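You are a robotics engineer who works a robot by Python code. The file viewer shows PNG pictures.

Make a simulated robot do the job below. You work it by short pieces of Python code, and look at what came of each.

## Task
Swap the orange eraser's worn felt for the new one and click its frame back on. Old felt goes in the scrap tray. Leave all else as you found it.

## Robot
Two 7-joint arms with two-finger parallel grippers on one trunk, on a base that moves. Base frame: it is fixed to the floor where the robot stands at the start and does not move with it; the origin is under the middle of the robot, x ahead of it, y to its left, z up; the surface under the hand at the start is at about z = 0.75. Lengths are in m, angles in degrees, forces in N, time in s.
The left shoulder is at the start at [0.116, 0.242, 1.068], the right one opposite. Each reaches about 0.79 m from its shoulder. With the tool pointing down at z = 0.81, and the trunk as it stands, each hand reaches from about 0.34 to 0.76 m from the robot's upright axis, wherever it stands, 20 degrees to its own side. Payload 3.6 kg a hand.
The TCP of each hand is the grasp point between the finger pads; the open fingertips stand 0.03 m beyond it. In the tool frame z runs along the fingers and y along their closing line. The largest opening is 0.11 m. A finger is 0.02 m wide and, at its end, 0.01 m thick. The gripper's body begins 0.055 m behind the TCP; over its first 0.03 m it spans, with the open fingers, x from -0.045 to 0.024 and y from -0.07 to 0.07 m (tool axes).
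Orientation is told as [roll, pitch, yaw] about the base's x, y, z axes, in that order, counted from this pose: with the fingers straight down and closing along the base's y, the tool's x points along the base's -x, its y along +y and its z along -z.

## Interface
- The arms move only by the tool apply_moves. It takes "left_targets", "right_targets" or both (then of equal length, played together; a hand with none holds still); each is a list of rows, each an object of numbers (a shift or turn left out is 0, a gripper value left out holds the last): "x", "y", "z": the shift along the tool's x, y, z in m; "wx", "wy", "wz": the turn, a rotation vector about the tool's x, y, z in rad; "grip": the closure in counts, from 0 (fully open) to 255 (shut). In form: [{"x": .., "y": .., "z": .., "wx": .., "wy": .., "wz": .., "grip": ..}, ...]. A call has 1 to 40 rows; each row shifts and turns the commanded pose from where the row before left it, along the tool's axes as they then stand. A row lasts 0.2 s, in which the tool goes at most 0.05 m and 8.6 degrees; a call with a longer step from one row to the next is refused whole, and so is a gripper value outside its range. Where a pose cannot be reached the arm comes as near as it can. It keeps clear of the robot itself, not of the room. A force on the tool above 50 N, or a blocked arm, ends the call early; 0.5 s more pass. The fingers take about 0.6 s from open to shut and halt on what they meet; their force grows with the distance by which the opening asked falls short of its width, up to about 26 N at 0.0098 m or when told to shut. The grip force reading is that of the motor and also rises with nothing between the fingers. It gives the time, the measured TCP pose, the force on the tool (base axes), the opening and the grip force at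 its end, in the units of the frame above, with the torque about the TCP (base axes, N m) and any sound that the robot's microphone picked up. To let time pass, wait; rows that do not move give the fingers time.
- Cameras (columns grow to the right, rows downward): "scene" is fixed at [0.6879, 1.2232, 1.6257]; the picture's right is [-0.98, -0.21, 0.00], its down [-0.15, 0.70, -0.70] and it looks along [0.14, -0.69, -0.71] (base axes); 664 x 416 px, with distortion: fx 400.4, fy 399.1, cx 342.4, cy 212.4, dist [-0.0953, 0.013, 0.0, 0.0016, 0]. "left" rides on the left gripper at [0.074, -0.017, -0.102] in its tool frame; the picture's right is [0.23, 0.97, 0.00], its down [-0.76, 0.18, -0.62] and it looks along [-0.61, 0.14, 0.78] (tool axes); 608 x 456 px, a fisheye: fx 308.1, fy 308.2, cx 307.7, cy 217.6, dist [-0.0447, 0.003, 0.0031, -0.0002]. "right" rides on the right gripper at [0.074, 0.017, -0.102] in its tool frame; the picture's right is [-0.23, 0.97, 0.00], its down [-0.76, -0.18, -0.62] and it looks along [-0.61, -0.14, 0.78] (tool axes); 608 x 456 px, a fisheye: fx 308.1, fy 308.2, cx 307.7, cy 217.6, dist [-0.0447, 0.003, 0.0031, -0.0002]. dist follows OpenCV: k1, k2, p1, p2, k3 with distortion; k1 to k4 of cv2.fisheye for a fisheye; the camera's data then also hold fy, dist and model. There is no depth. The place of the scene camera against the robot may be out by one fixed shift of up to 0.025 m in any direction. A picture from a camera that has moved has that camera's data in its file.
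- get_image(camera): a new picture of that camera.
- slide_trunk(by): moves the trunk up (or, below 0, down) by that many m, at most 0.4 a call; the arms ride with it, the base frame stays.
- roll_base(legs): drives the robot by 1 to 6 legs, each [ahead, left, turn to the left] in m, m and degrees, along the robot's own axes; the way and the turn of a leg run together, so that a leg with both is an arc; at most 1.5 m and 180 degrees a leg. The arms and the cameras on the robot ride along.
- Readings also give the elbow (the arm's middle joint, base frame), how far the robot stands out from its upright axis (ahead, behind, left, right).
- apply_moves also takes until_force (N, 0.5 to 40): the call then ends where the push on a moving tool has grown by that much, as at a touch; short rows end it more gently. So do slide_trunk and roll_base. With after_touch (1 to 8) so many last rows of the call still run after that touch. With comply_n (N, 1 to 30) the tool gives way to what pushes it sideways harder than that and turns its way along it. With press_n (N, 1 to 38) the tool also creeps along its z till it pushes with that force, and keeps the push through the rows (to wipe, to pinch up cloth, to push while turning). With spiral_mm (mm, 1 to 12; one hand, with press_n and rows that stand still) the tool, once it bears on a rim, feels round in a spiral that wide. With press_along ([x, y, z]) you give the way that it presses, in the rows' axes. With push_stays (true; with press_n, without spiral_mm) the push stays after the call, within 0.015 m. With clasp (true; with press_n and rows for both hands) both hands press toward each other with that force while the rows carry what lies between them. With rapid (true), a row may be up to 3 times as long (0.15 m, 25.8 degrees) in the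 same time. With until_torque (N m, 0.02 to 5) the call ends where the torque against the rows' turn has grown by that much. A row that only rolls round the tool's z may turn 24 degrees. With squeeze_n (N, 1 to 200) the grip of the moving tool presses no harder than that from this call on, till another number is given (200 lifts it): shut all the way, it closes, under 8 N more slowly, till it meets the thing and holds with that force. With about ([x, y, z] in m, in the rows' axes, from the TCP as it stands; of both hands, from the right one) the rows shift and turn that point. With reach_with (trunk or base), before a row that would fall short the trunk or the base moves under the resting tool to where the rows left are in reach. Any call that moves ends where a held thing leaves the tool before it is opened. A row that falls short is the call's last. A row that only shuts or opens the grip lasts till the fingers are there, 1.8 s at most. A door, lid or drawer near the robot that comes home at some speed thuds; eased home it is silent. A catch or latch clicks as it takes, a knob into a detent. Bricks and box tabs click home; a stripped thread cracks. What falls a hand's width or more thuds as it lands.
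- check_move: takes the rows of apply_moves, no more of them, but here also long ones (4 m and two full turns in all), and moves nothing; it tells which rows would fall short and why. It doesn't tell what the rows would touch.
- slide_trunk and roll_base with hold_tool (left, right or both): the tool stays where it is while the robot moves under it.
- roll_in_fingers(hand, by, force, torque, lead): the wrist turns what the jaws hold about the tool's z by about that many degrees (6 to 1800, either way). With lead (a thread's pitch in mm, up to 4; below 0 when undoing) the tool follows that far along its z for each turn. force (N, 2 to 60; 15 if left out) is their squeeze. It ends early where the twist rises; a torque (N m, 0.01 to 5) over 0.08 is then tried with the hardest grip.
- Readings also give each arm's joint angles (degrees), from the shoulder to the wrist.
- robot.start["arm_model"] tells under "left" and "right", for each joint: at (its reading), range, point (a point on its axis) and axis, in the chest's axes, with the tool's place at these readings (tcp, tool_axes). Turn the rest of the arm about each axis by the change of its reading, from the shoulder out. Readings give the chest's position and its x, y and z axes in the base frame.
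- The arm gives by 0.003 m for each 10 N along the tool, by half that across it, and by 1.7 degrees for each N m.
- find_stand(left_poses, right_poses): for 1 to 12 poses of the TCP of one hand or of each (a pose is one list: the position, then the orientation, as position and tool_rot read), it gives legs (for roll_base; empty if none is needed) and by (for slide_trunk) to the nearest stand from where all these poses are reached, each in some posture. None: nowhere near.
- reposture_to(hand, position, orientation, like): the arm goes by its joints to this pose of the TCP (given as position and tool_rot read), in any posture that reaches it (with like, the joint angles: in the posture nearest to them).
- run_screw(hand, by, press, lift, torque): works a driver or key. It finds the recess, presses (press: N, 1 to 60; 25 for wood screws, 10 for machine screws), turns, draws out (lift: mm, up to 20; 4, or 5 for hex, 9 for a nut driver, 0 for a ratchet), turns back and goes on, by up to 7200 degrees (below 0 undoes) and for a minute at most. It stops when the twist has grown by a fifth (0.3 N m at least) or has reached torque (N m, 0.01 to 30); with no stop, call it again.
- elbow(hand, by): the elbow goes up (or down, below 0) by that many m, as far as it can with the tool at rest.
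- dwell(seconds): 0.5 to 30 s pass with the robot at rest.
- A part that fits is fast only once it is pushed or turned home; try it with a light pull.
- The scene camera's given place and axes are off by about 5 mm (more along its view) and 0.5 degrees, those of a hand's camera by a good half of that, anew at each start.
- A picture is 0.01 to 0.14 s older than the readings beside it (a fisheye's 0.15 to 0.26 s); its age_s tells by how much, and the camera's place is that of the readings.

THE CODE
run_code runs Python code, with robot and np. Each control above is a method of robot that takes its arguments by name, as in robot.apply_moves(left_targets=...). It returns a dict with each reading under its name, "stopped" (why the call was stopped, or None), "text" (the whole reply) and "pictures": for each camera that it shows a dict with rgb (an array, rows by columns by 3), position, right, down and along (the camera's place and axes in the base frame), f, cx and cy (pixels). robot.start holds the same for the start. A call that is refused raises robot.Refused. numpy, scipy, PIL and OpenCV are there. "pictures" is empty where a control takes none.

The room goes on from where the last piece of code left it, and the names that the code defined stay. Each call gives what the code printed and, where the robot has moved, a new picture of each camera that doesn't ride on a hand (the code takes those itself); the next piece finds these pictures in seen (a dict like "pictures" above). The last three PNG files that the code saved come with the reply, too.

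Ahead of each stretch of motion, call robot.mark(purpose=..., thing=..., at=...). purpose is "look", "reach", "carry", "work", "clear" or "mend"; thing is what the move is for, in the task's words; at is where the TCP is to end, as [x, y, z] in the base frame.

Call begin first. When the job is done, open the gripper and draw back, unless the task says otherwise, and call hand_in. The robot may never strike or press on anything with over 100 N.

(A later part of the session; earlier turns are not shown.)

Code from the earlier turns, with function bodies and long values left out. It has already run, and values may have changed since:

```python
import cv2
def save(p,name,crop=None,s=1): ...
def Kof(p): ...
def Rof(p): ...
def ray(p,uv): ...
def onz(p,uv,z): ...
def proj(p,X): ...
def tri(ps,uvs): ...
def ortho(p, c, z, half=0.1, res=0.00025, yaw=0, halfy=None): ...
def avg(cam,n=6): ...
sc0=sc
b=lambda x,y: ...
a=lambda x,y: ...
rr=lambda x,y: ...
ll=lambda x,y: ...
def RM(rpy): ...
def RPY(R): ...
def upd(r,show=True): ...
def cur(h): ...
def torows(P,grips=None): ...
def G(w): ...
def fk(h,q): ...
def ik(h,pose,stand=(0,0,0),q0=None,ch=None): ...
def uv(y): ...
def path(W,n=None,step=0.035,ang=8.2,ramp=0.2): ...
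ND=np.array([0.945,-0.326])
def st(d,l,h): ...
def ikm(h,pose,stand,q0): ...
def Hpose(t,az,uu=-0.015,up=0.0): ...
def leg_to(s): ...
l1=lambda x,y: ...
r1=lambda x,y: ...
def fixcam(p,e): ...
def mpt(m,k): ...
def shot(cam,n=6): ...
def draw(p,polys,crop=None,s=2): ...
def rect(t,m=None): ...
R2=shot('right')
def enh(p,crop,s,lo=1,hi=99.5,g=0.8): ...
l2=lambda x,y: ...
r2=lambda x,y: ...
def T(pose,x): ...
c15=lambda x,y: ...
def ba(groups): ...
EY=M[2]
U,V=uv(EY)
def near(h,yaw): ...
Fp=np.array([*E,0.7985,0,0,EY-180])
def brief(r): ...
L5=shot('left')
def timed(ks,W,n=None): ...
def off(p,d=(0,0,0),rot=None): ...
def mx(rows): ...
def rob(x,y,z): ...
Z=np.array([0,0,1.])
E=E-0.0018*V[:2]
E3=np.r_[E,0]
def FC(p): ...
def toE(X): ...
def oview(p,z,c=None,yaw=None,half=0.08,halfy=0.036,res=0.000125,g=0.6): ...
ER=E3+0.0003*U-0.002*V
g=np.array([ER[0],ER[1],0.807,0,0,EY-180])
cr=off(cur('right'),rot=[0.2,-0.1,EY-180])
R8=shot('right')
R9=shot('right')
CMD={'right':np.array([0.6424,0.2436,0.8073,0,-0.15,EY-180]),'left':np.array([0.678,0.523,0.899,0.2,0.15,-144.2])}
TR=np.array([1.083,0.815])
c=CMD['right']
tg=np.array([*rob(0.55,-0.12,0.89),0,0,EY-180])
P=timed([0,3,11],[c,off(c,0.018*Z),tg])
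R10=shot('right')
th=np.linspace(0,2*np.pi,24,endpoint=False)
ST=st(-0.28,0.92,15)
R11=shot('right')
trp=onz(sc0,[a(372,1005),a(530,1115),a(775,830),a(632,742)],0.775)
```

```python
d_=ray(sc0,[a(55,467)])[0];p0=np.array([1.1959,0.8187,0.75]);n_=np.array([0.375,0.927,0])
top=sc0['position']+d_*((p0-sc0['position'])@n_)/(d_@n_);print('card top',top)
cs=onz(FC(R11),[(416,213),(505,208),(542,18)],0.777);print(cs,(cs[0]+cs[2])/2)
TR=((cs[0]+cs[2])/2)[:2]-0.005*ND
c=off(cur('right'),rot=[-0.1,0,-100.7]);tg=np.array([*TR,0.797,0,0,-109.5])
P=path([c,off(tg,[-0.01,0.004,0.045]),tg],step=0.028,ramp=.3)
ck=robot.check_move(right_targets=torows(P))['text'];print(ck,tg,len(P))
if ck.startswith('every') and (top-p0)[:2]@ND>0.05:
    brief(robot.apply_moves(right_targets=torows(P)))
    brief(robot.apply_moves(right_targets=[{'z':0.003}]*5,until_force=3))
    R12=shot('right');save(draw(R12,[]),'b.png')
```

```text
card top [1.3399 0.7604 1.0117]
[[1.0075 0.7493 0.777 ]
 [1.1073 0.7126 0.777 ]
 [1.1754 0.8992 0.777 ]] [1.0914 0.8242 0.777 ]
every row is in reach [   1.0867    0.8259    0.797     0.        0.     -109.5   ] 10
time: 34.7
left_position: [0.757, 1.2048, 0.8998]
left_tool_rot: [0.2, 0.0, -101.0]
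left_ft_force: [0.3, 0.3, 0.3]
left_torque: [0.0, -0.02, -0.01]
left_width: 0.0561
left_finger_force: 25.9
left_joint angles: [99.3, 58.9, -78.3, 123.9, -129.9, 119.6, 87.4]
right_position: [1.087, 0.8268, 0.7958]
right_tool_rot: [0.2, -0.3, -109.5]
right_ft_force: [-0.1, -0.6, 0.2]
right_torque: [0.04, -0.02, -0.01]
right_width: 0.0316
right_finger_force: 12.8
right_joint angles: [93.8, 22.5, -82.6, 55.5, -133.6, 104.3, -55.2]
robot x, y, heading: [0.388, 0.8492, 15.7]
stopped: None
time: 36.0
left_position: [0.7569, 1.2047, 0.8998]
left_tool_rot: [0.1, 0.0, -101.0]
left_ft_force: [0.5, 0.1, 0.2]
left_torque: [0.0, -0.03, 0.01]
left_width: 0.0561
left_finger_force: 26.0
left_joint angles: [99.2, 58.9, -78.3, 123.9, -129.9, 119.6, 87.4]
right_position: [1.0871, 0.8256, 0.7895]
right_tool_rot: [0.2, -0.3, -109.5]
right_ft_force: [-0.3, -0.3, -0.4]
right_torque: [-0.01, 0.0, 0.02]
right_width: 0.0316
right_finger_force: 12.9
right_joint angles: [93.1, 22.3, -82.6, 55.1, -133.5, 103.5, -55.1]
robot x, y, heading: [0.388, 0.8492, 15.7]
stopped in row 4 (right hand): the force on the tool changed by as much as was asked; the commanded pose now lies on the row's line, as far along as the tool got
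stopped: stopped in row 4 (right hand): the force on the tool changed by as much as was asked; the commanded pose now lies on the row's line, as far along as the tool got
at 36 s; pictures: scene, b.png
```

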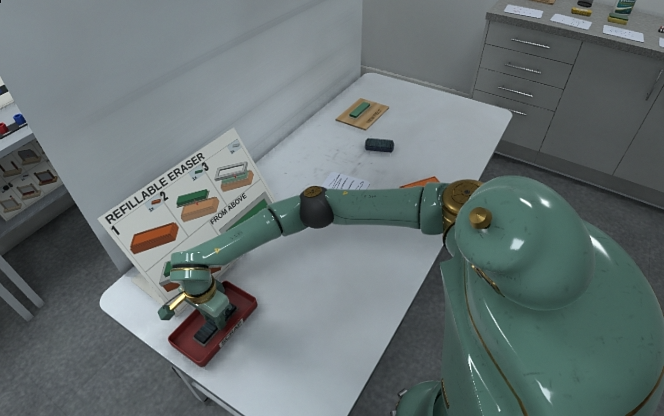

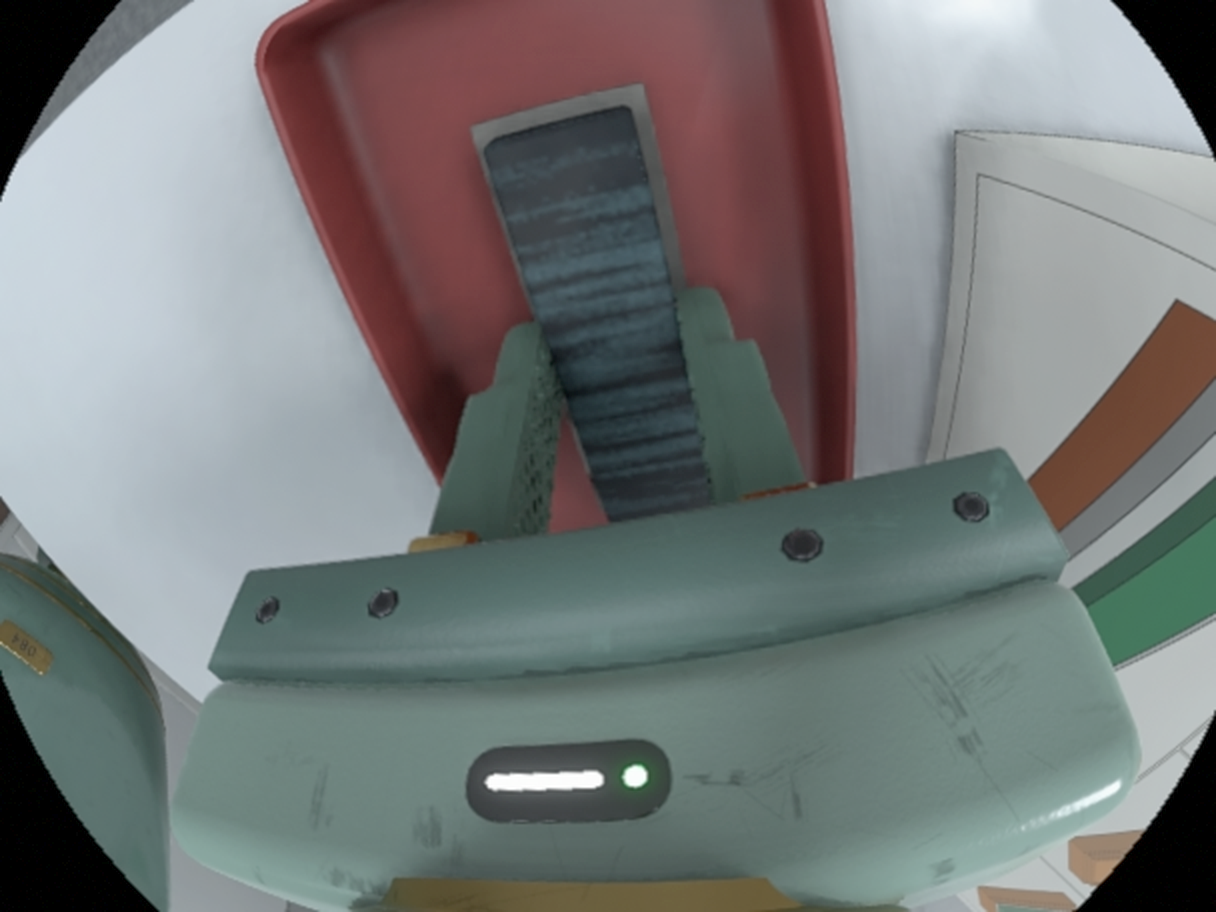

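```python
c=off(cur('right'),rot=[0.1,-0.2,-109.5]);tg=off(c,[-0.02,0.007,0.085],[0,0,-109.5])
robot.mark(purpose='clear',thing='worn felt in the scrap tray',at=[float(v) for v in tg[:3]])
P=path([c,off(c,0.03*Z),tg],step=0.025,ramp=.3)
brief(robot.apply_moves(right_targets=[{'grip':G(0.055)}]+torows(P)))
R13=shot('right');save(draw(R13,[]),'a.png')
SB=st(-0.24,0.24,14);NF=np.array([0.919,-0.2])
print(np.round(SB,3),ik('right',[*NF,0.79,0,0,-110],SB,q0=[100,30,-88,60,-123,100,-100]),ik('right',[*E,0.806,0,0,EY-180],SB,q0=[109,34,-88,114,-123,114,0]),ik('left',Fp,SB,q0=[109,50,-88,100,-123,114,60]))
robot.mark(purpose='reach',thing='new felt',at=[float(NF[0]),float(NF[1]),0.79])
brief(robot.roll_base(legs=[leg_to(SB)]))
R14=shot('right');L14=shot('left');save(draw(R14,[]),'b.png');save(draw(L14,[]),'c.png')
```

```text
time: 37.8
left_position: [0.7569, 1.2047, 0.8997]
left_tool_rot: [0.1, -0.1, -101.0]
left_ft_force: [0.6, 0.4, -0.4]
left_torque: [-0.01, 0.01, 0.0]
left_width: 0.0561
left_finger_force: 25.7
left_joint angles: [99.2, 58.9, -78.3, 123.9, -129.9, 119.6, 87.4]
right_position: [1.0647, 0.8321, 0.8741]
right_tool_rot: [0.1, 0.3, -109.5]
right_ft_force: [0.8, -0.1, 0.4]
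right_torque: [0.01, -0.01, 0.02]
right_width: 0.0547
right_finger_force: 0.0
right_joint angles: [102.0, 26.6, -83.9, 66.8, -131.9, 113.1, -52.4]
robot x, y, heading: [0.388, 0.8492, 15.7]
stopped: None
[ 0.208  0.182 14.   ] (array([  94.,   53.,  -86.,   45., -121.,   97.,  -94.]), np.float64(0.0), array([ 0.633, -0.201,  1.026])) (array([  92.,   22.,  -89.,  112., -138.,  110.,   33.]), np.float64(0.0), array([ 0.683, -0.041,  1.   ])) (array([  94.,    6.,  -92.,   99., -136.,  107.,   80.]), np.float64(0.0), array([0.557, 0.524, 1.003]))
time: 42.4
left_position: [0.5862, 0.5137, 0.8993]
left_tool_rot: [0.1, 0.1, -102.9]
left_ft_force: [0.3, 0.7, 0.1]
left_torque: [0.05, 0.0, -0.01]
left_width: 0.0561
left_finger_force: 25.6
left_joint angles: [99.2, 58.9, -78.3, 123.9, -129.9, 119.6, 87.4]
right_position: [0.8804, 0.1323, 0.8739]
right_tool_rot: [0.0, 0.3, -111.2]
right_ft_force: [-0.3, -0.1, 1.0]
right_torque: [0.02, 0.01, -0.03]
right_width: 0.0547
right_finger_force: 0.1
right_joint angles: [102.0, 26.5, -83.9, 66.6, -131.8, 113.2, -52.5]
robot x, y, heading: [0.2063, 0.1673, 13.6]
stopped: None
at 42 s; pictures: scene, a.png, b.png, c.png
```

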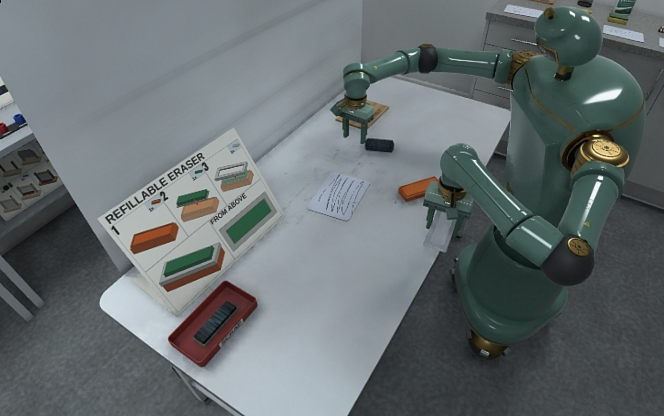

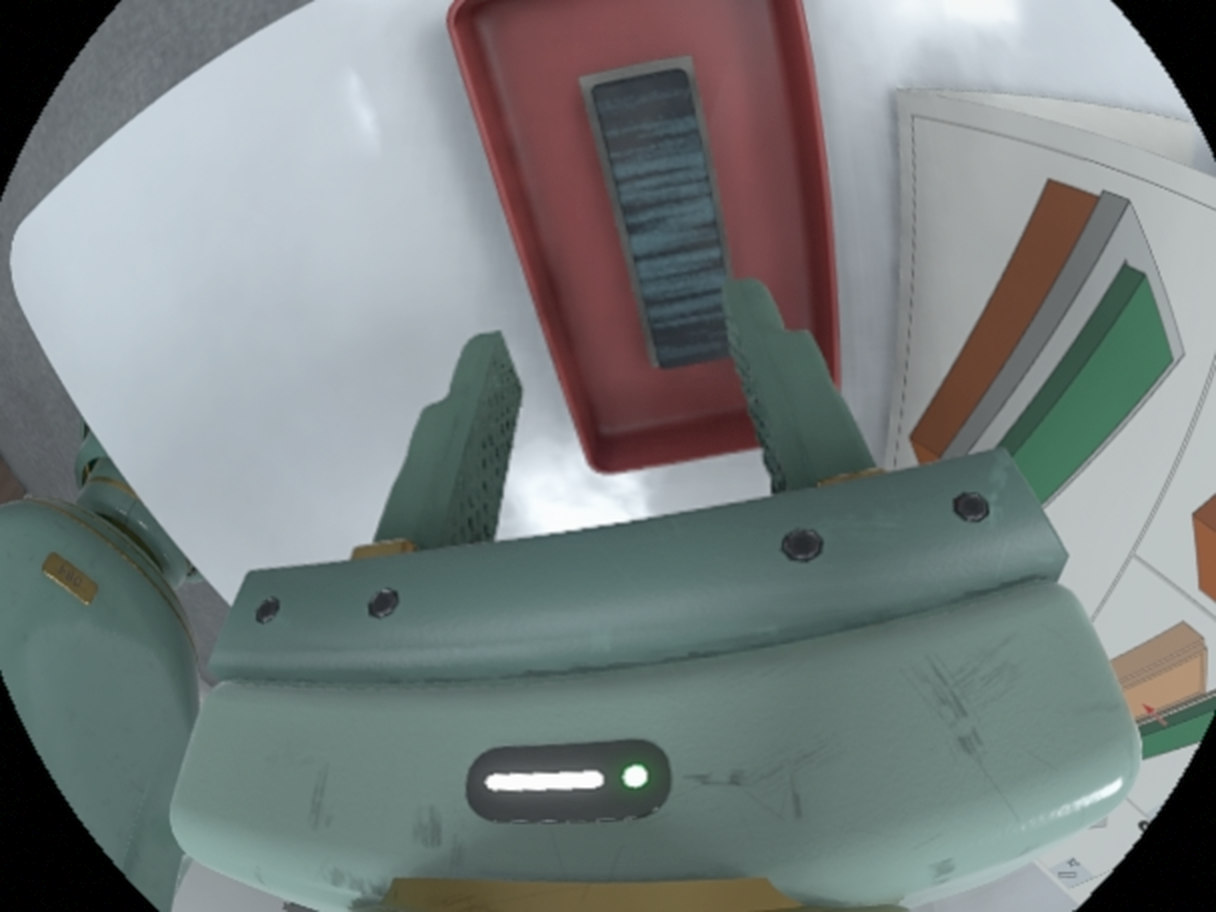

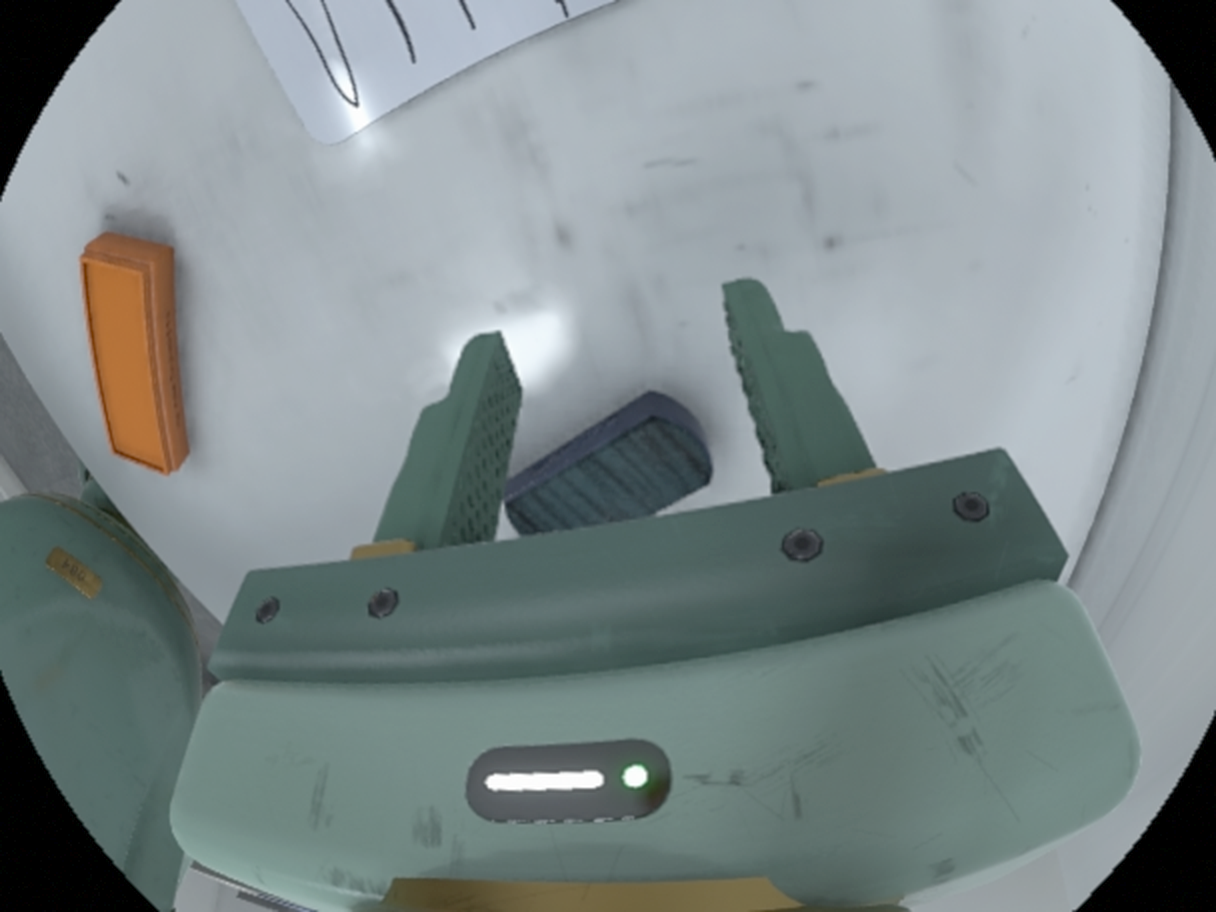

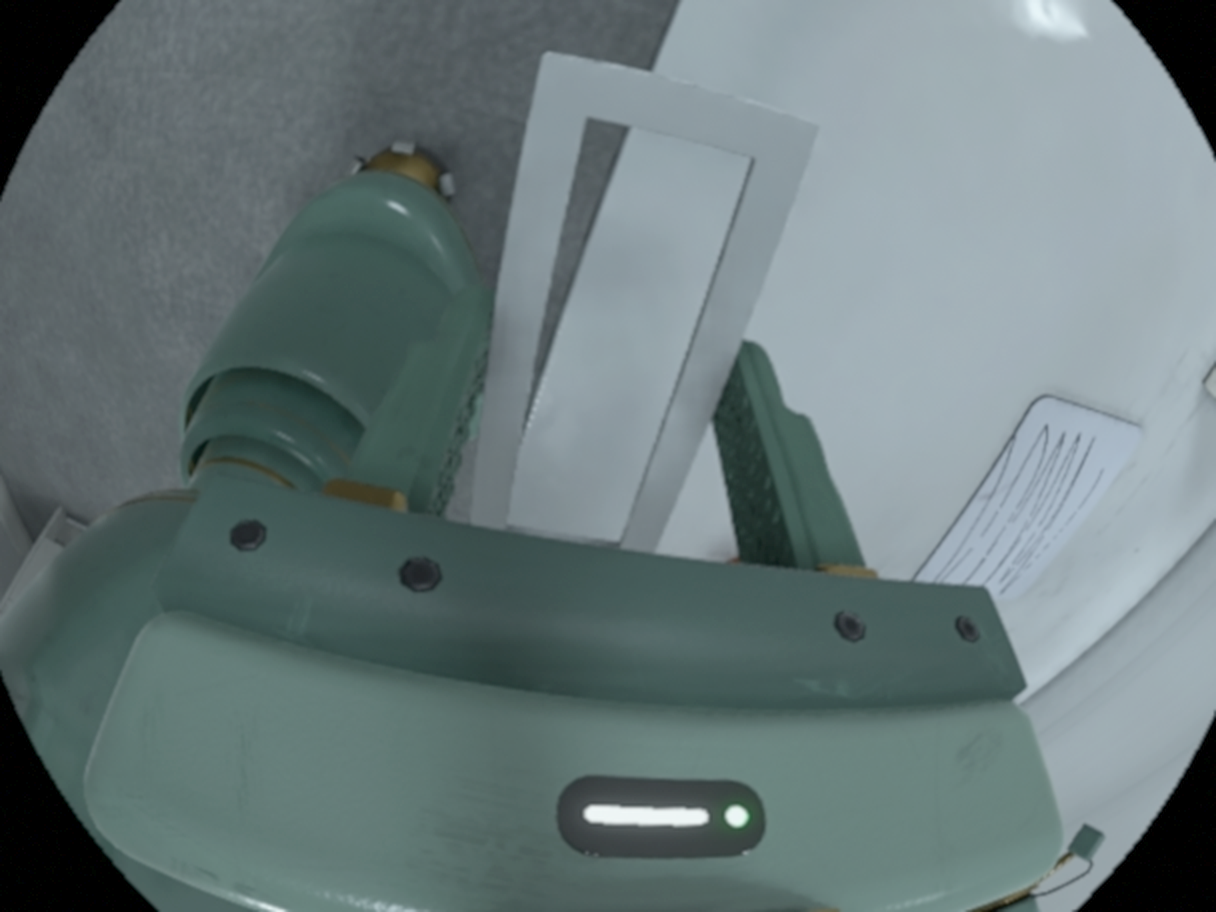

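```python
print('wall d',(onz(FC(R14),[(585,60),(575,170),(540,270)],0.75)[:,:2]@ND-0.377))
c=off(cur('right'),rot=[0.0,0.15,-111.2]);tg=np.array([*NF,0.83,0,0,-110.5])
P=path([c,off(tg,[-0.004,0.06,0.025]),tg],step=0.04,ramp=.3)
ck=robot.check_move(right_targets=torows(P)+[{'z':0.045}])['text'];print(ck,tg,len(P))
if ck.startswith('every'):
    brief(robot.apply_moves(right_targets=torows(P)));CMD['right']=tg
    R15=shot('right');save(draw(R15,[]),'a.png');save(enh(R15,(190,0,430,240),5,g=0.8),'b.png')
    save(oview(R15,0.769,NF,69.5),'c.png')
```

```text
wall d [0.705  0.7087 0.698 ]
every row is in reach [   0.919   -0.2      0.83     0.       0.    -110.5  ] 12
time: 45.0
left_position: [0.5862, 0.514, 0.8993]
left_tool_rot: [0.1, 0.1, -102.9]
left_ft_force: [-0.2, -0.4, -0.2]
left_torque: [-0.03, -0.01, 0.0]
left_width: 0.0561
left_finger_force: 26.0
left_joint angles: [99.2, 58.9, -78.3, 123.9, -129.9, 119.6, 87.4]
right_position: [0.9204, -0.1976, 0.8295]
right_tool_rot: [0.0, 0.1, -110.6]
right_ft_force: [0.4, 0.2, -0.4]
right_torque: [0.0, 0.01, 0.01]
right_width: 0.0547
right_finger_force: 0.0
right_joint angles: [99.0, 53.7, -87.7, 50.2, -123.0, 102.7, -91.3]
robot x, y, heading: [0.2064, 0.1675, 13.6]
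stopped: None
at 45 s; pictures: scene, a.png, b.png, c.png
```

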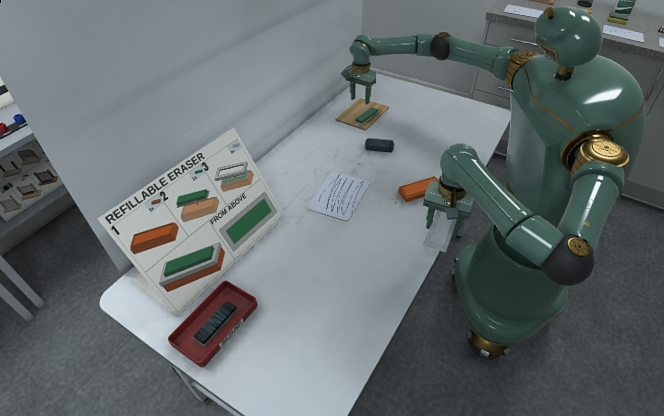

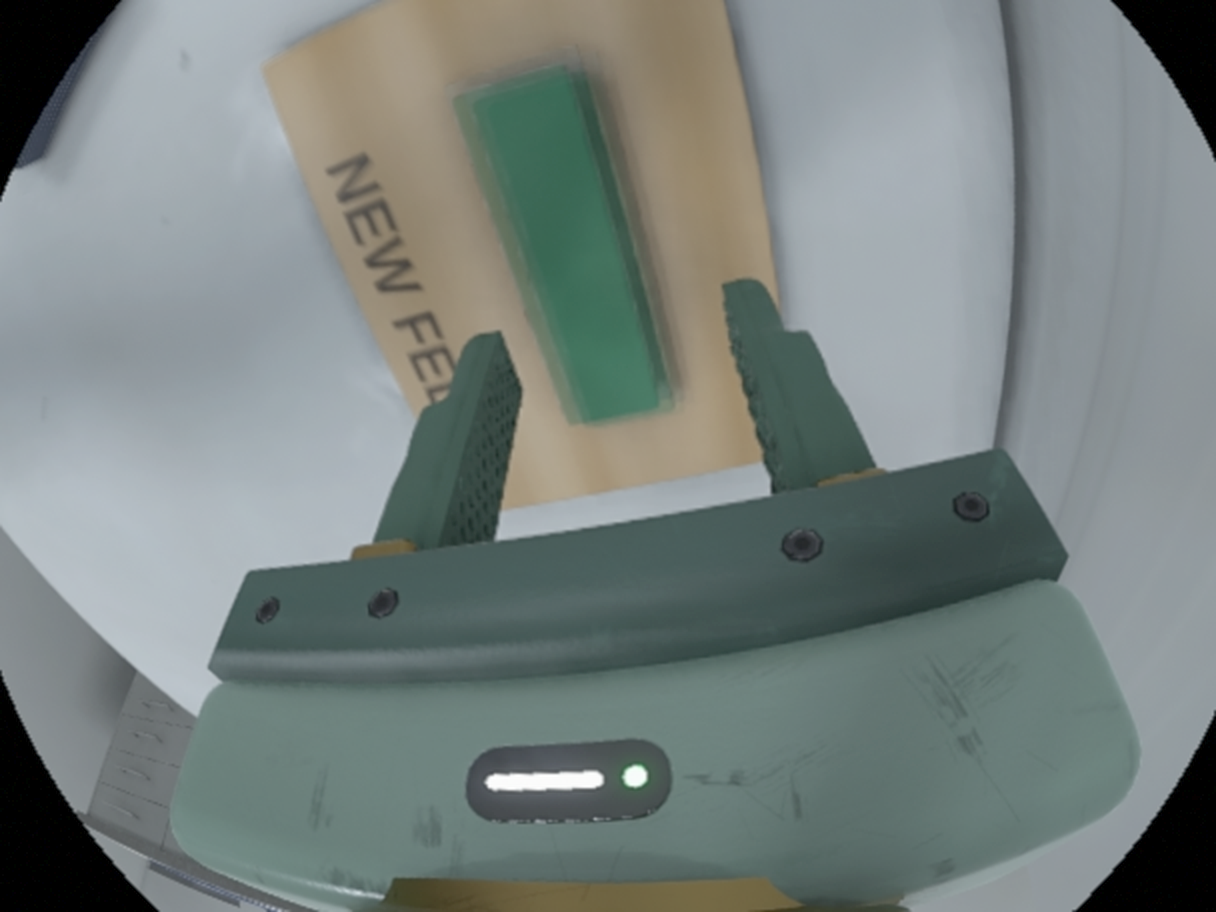

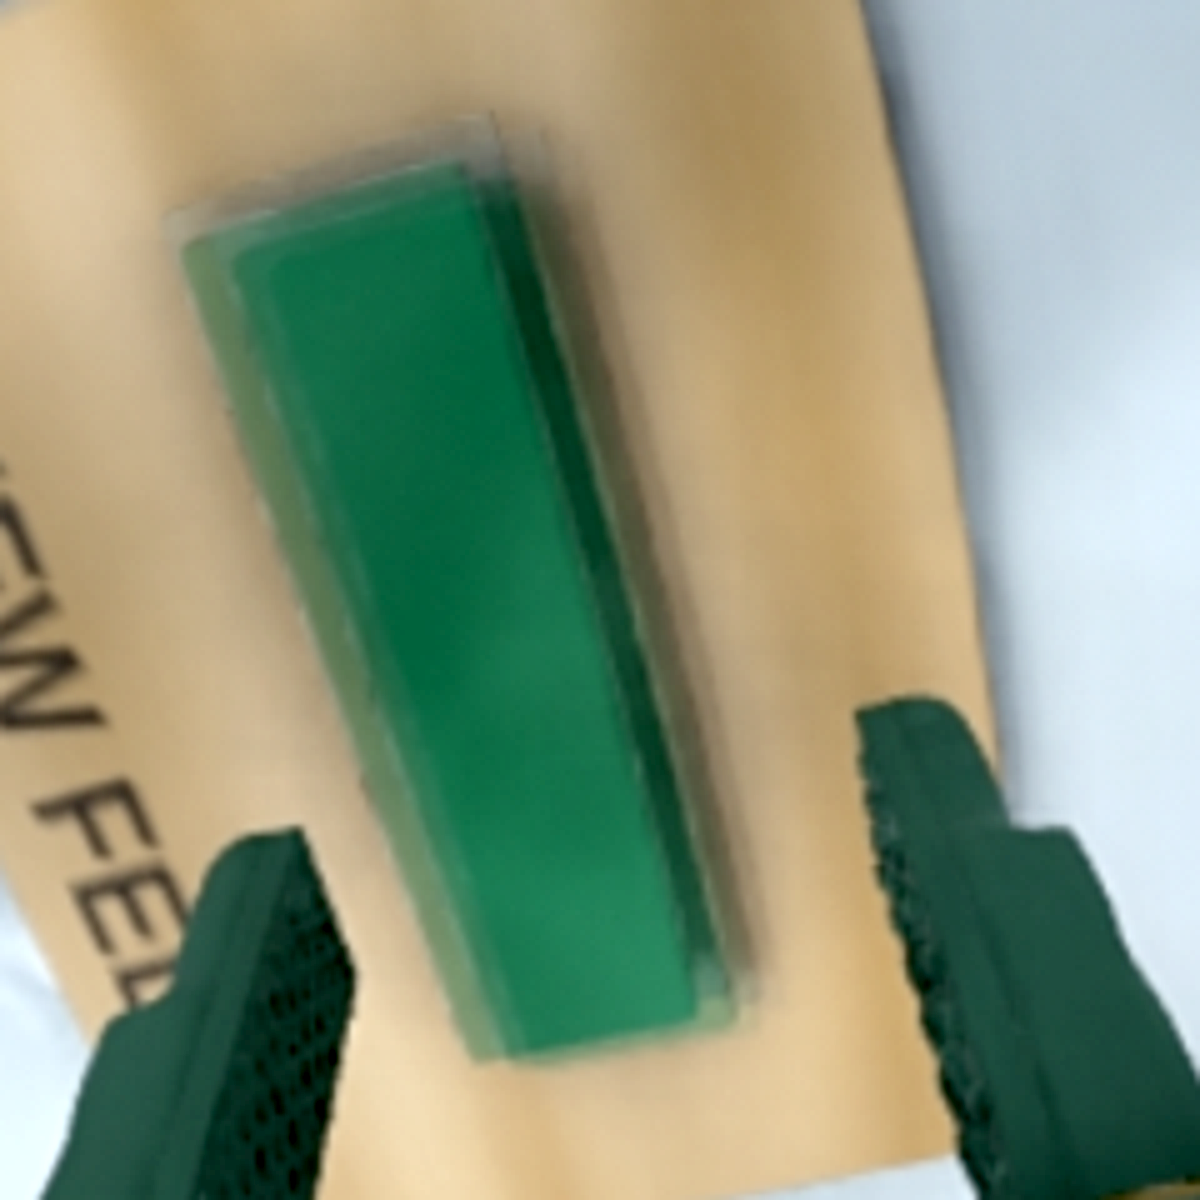

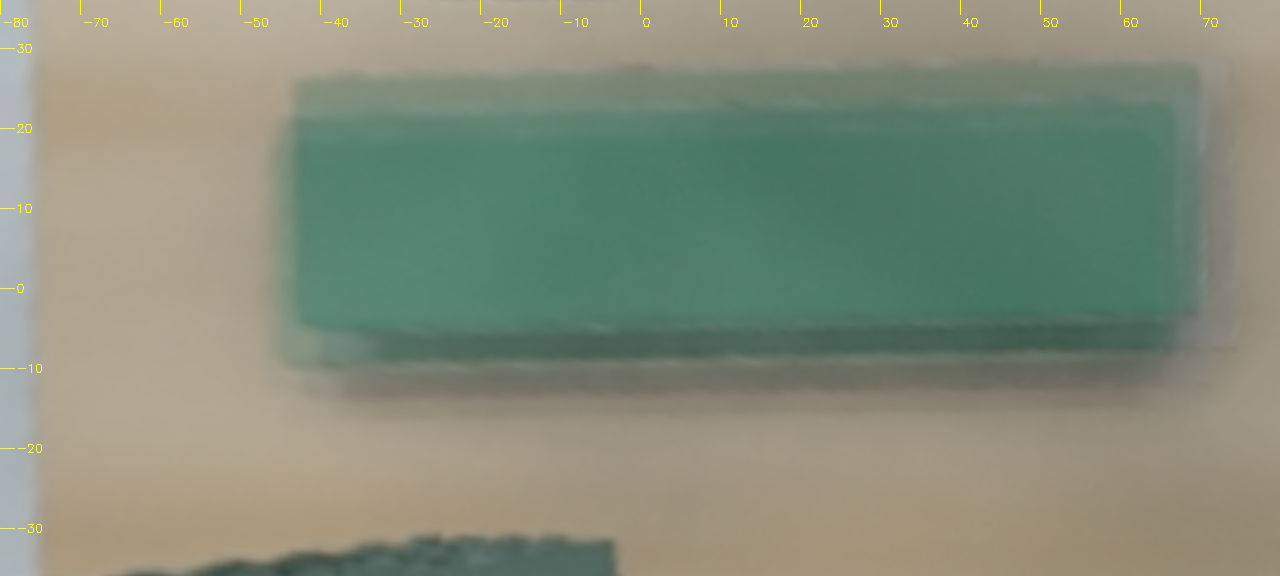

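```python
def green(p):
    x=p['rgb'].astype(int);return (x[...,1]-x[...,0]>35)
for i in range(4):
    r=robot.get_image(camera='right');p=r['pictures']['right'];m=green(p);print(r.get('time'),m.sum(),np.argwhere(m).mean(0))
R15=shot('right');save(draw(R15,[]),'a.png')
sc1=avg('scene');save(sc1,'b.png',(295,50,475,230),6)
save(oview(R15,0.769,NF,69.5,half=0.1,halfy=0.1,res=0.0002),'c.png')
```

```text
None 8708 [121.3637 279.0901]
None 8845 [121.2193 279.0295]
None 8892 [121.296  279.0857]
None 8854 [121.1808 279.0568]
at 45 s; pictures: a.png, b.png, c.png
```

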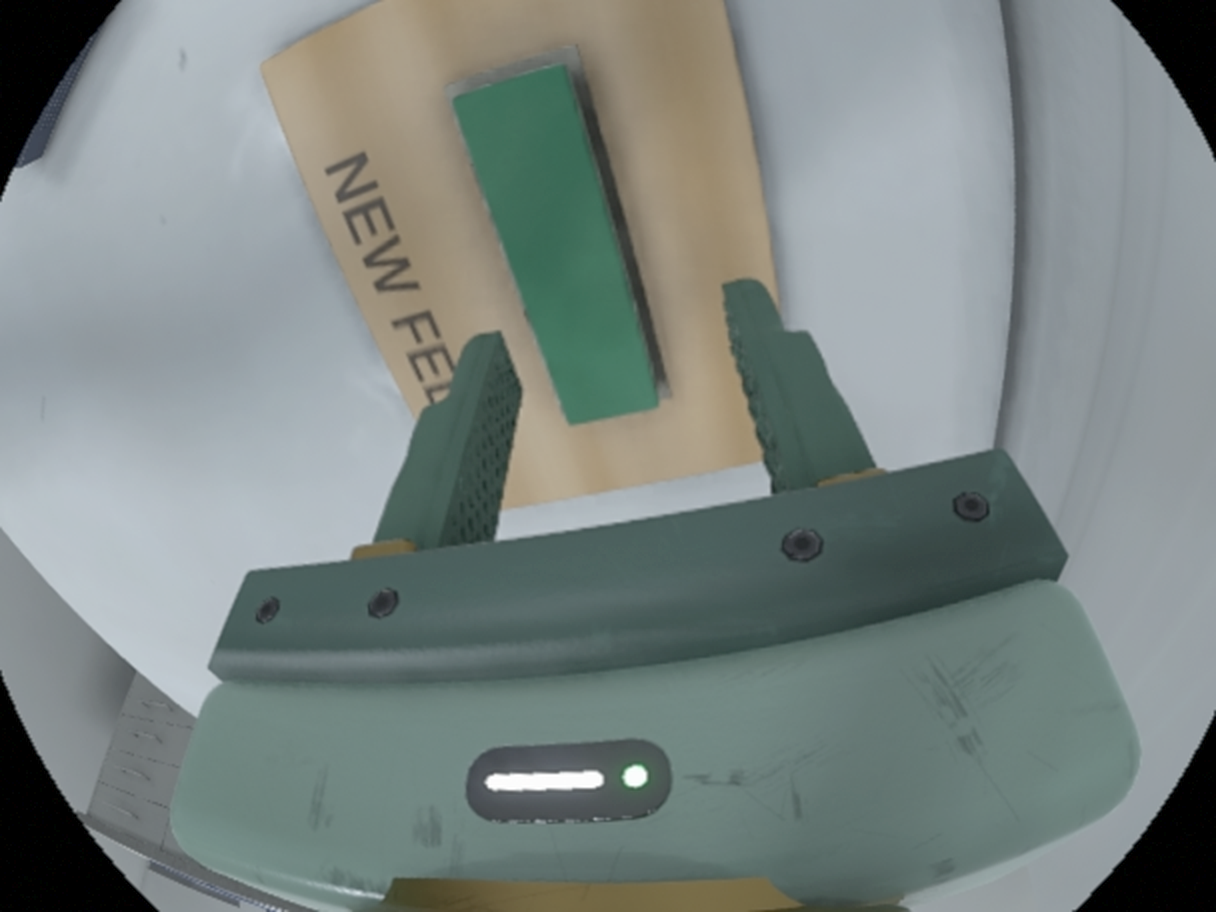

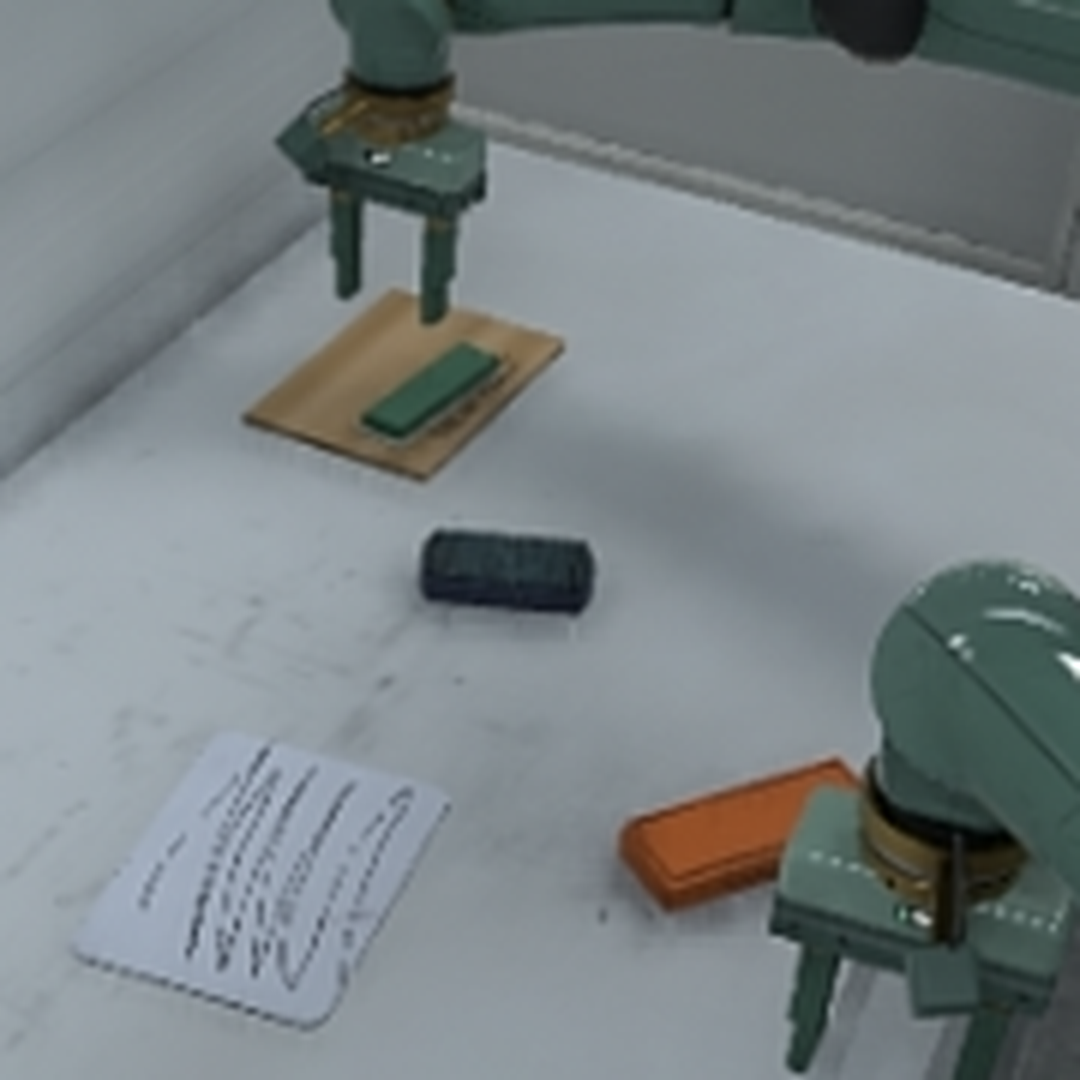

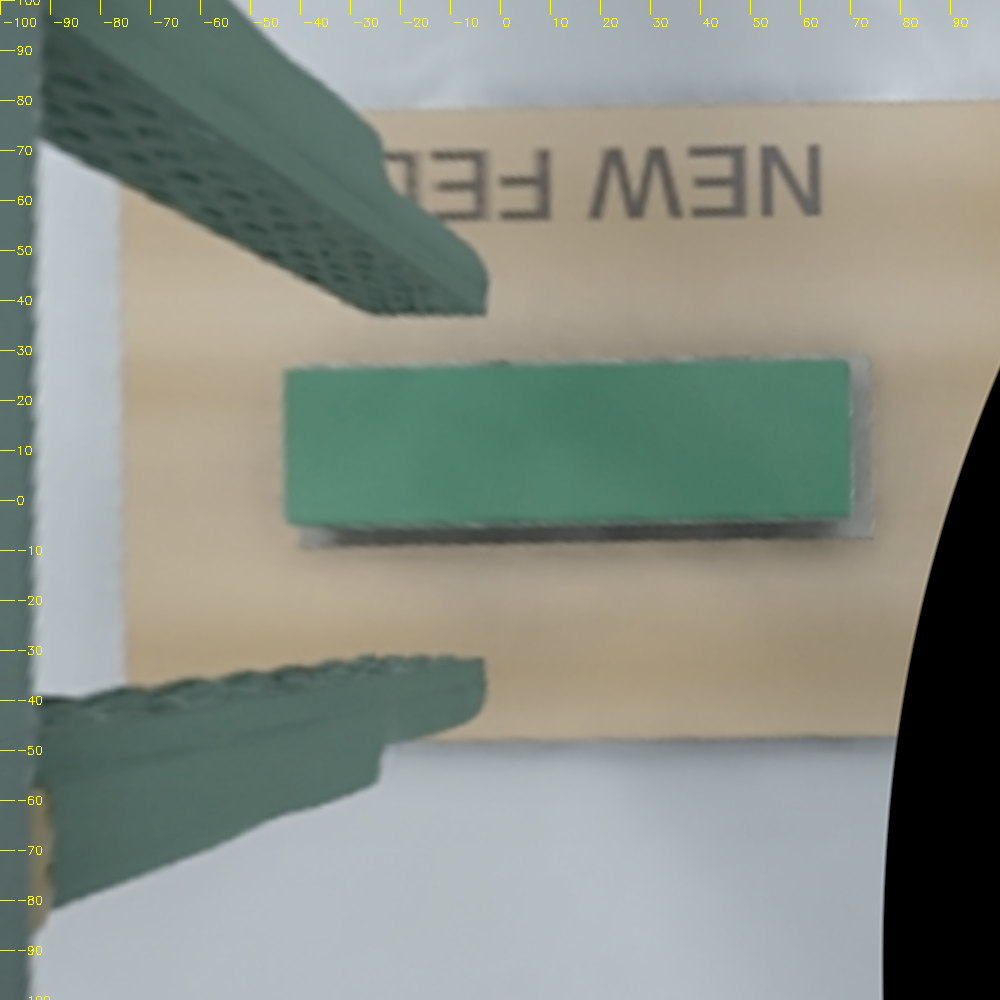

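```python
brief(robot.dwell(seconds=0.5))
R15=shot('right');save(draw(R15,[]),'a.png')
sc1=avg('scene');save(sc1,'b.png',(295,50,475,230),6)
save(oview(R15,0.769,NF,69.5,half=0.1,halfy=0.1,res=0.0002),'c.png')
```

```text
time: 45.5
left_position: [0.5862, 0.514, 0.8992]
left_tool_rot: [0.1, 0.1, -102.9]
left_ft_force: [0.2, -0.2, -0.9]
left_mean force: [-0.12, 0.3, -0.3]
left_torque: [0.0, 0.04, -0.04]
left_width: 0.0561
left_finger_force: 25.6
left_joint angles: [99.2, 58.9, -78.3, 123.9, -129.9, 119.6, 87.4]
right_position: [0.9203, -0.1973, 0.8297]
right_tool_rot: [0.1, 0.1, -110.7]
right_ft_force: [0.4, 0.1, 1.2]
right_mean force: [-0.25, -0.18, 0.0]
right_torque: [0.02, -0.01, 0.01]
right_width: 0.0547
right_finger_force: 0.0
right_joint angles: [99.0, 53.7, -87.7, 50.3, -123.1, 102.7, -91.1]
robot x, y, heading: [0.2064, 0.1675, 13.6]
stopped: None
at 46 s; pictures: scene, a.png, b.png, c.png
```

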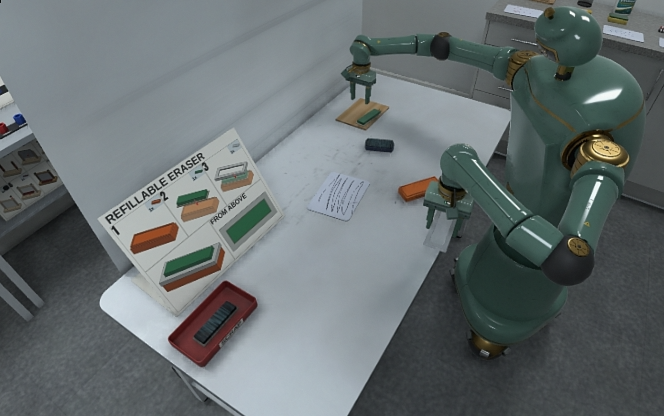

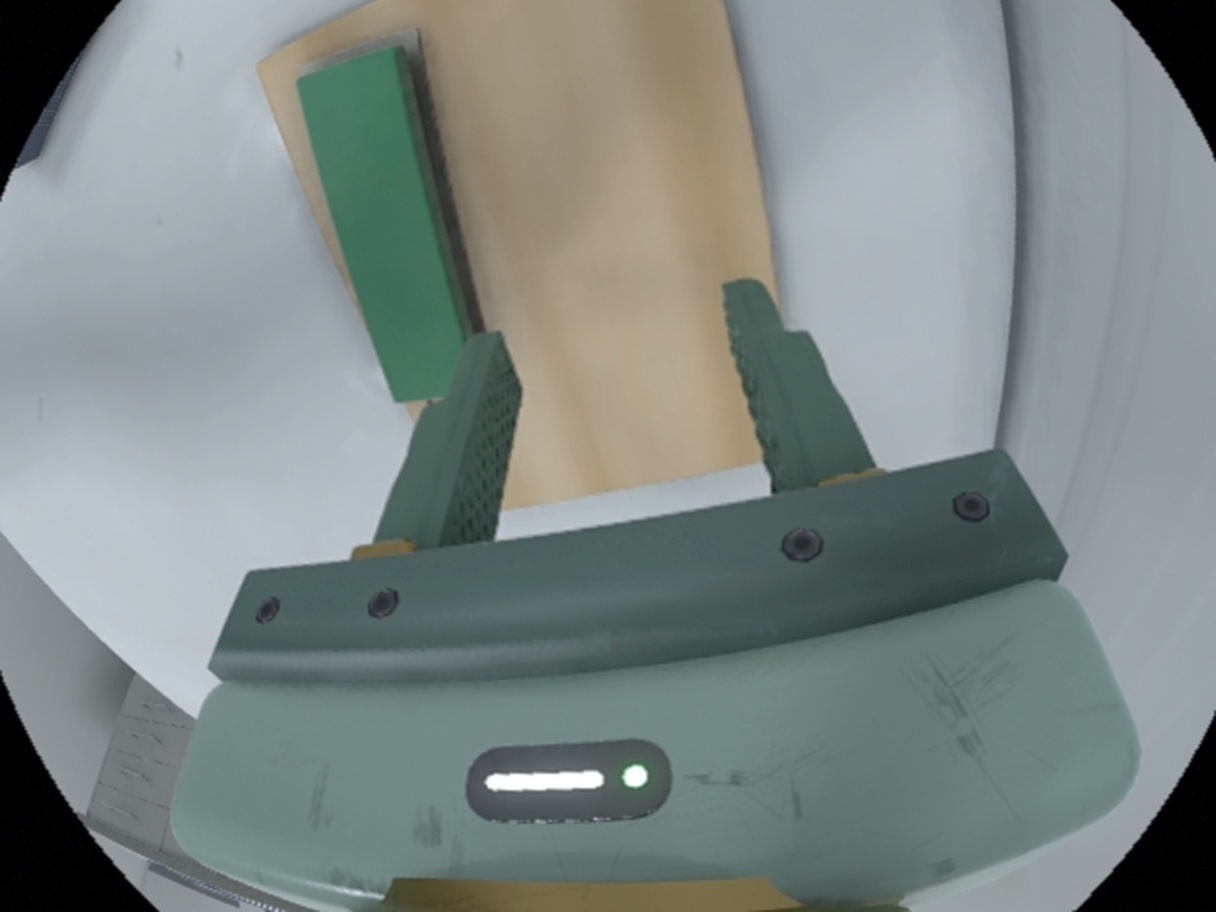

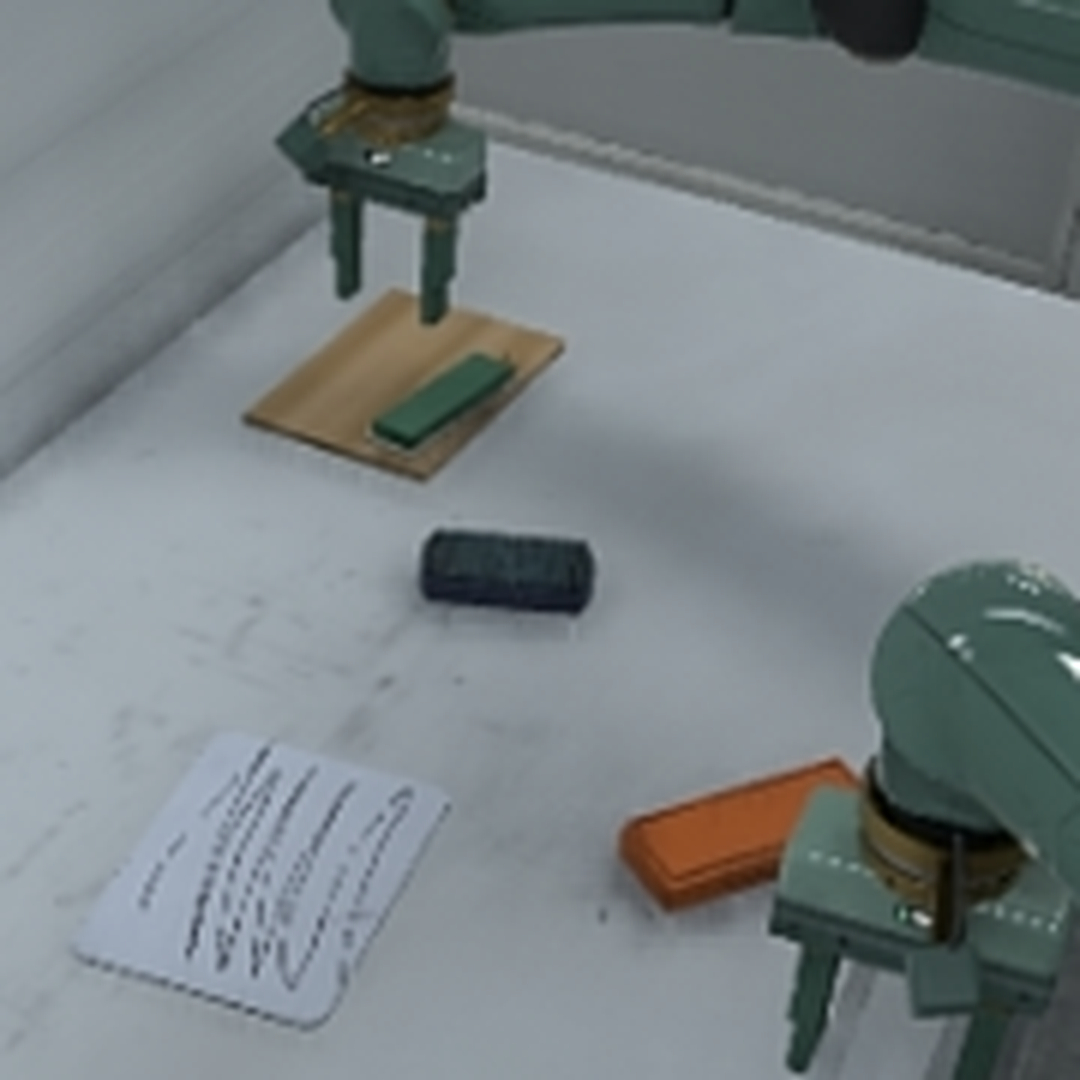

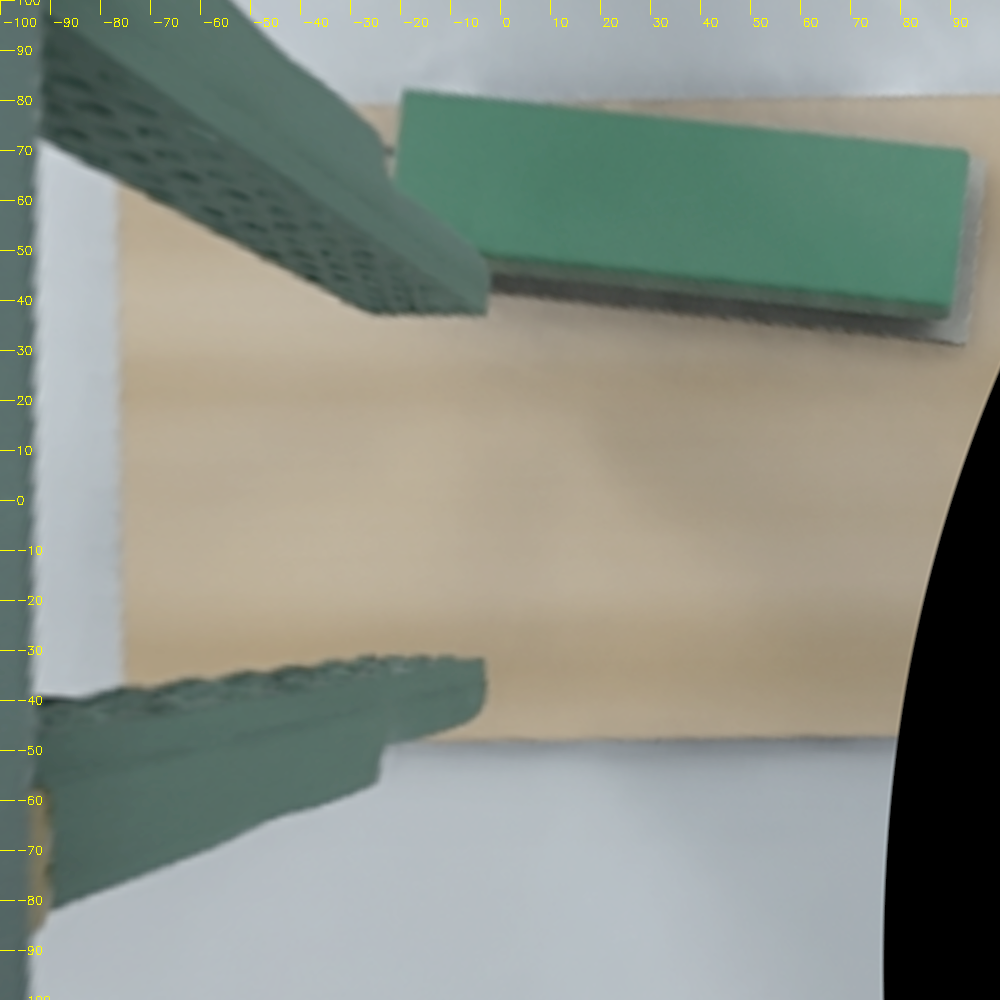

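```python
u_,v_=uv(69.5);NF2=np.r_[NF,0]+0.0358*u_+0.0603*v_
c=np.array([0.9203,-0.1974,0.8297,0.05,0.1,-110.65])
tg=np.array([NF2[0],NF2[1],0.7925,0,0,69.5-6.2-180])
robot.mark(purpose='reach',thing='new felt',at=[float(v) for v in tg[:3]])
P=timed([0,6,10],[c,off(tg,0.022*Z),tg]);print(mx(torows(P)),tg)
brief(robot.apply_moves(right_targets=torows(P)));CMD['right']=tg
# pictures in the tool's own frame (x ahead, y to the left, z up from the TCP), free of reading noise
def TC(p):
    q=FC(p);ps=p['pose'];A=np.diag([1.,-1,-1])@RM(ps[3:]).T
    h=p['cam']
    if h not in TCAM: TCAM[h]=(A@(q['position']-ps[:3]),A@Rof(q))
    q['position']=TCAM[h][0];q['right'],q['down'],q['along']=TCAM[h][1].T;q.pop('cam');return q
TCAM={};TC(L5);TC(R9);print(TCAM)
def tview(p,z,half=0.08,halfy=0.036,res=0.000125,g=0.6):
    im=ortho(TC(p),(0,0),z,half,res,0,halfy);im=(255*(im/255.)**g).astype(np.uint8)
    for k in range(-int(half*100),int(half*100)+1):
        x=int(round((half+k*.01)/res));cv2.line(im,(x,0),(x,14),(255,255,0),1);cv2.putText(im,str(k*10),(x+2,26),0,.4,(255,255,0))
    for k in range(-int(halfy*100),int(halfy*100)+1):
        y=int(round((halfy-k*.01)/res));cv2.line(im,(0,y),(14,y),(255,255,0),1);cv2.putText(im,str(k*10),(16,y+4),0,.4,(255,255,0))
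    return im
R16=shot('right');save(draw(R16,[]),'a.png');save(np.vstack([tview(R16,-0.023),tview(R11,-0.0223)]),'b.png')
```

```text
(np.float64(0.01791724129640096), np.float64(1.568766620174546)) [   0.8751   -0.1453    0.7925    0.        0.     -116.7   ]
time: 47.9
left_position: [0.5862, 0.514, 0.8992]
left_tool_rot: [0.1, 0.1, -102.9]
left_ft_force: [-1.5, -0.1, -0.3]
left_torque: [-0.02, 0.03, 0.03]
left_width: 0.0561
left_finger_force: 25.8
left_joint angles: [99.2, 58.9, -78.3, 123.9, -129.9, 119.6, 87.4]
right_position: [0.8742, -0.1476, 0.7908]
right_tool_rot: [-0.2, 0.3, -116.6]
right_ft_force: [-0.6, -0.1, 0.0]
right_torque: [0.0, 0.02, 0.01]
right_width: 0.0547
right_finger_force: 0.0
right_joint angles: [92.0, 60.3, -85.2, 72.9, -123.9, 97.6, -67.0]
robot x, y, heading: [0.2064, 0.1675, 13.6]
stopped: None
{'left': (array([0.0743, 0.0138, 0.102 ]), array([[ 0.2239, -0.7645, -0.6044],
       [-0.9746, -0.1724, -0.1431],
       [ 0.0051,  0.6211, -0.7838]])), 'right': (array([ 0.0721, -0.0174,  0.1041]), array([[-0.2275, -0.7642, -0.6035],
       [-0.9738,  0.1827,  0.1356],
       [ 0.0065,  0.6186, -0.7857]]))}
at 48 s; pictures: scene, a.png, b.png
```

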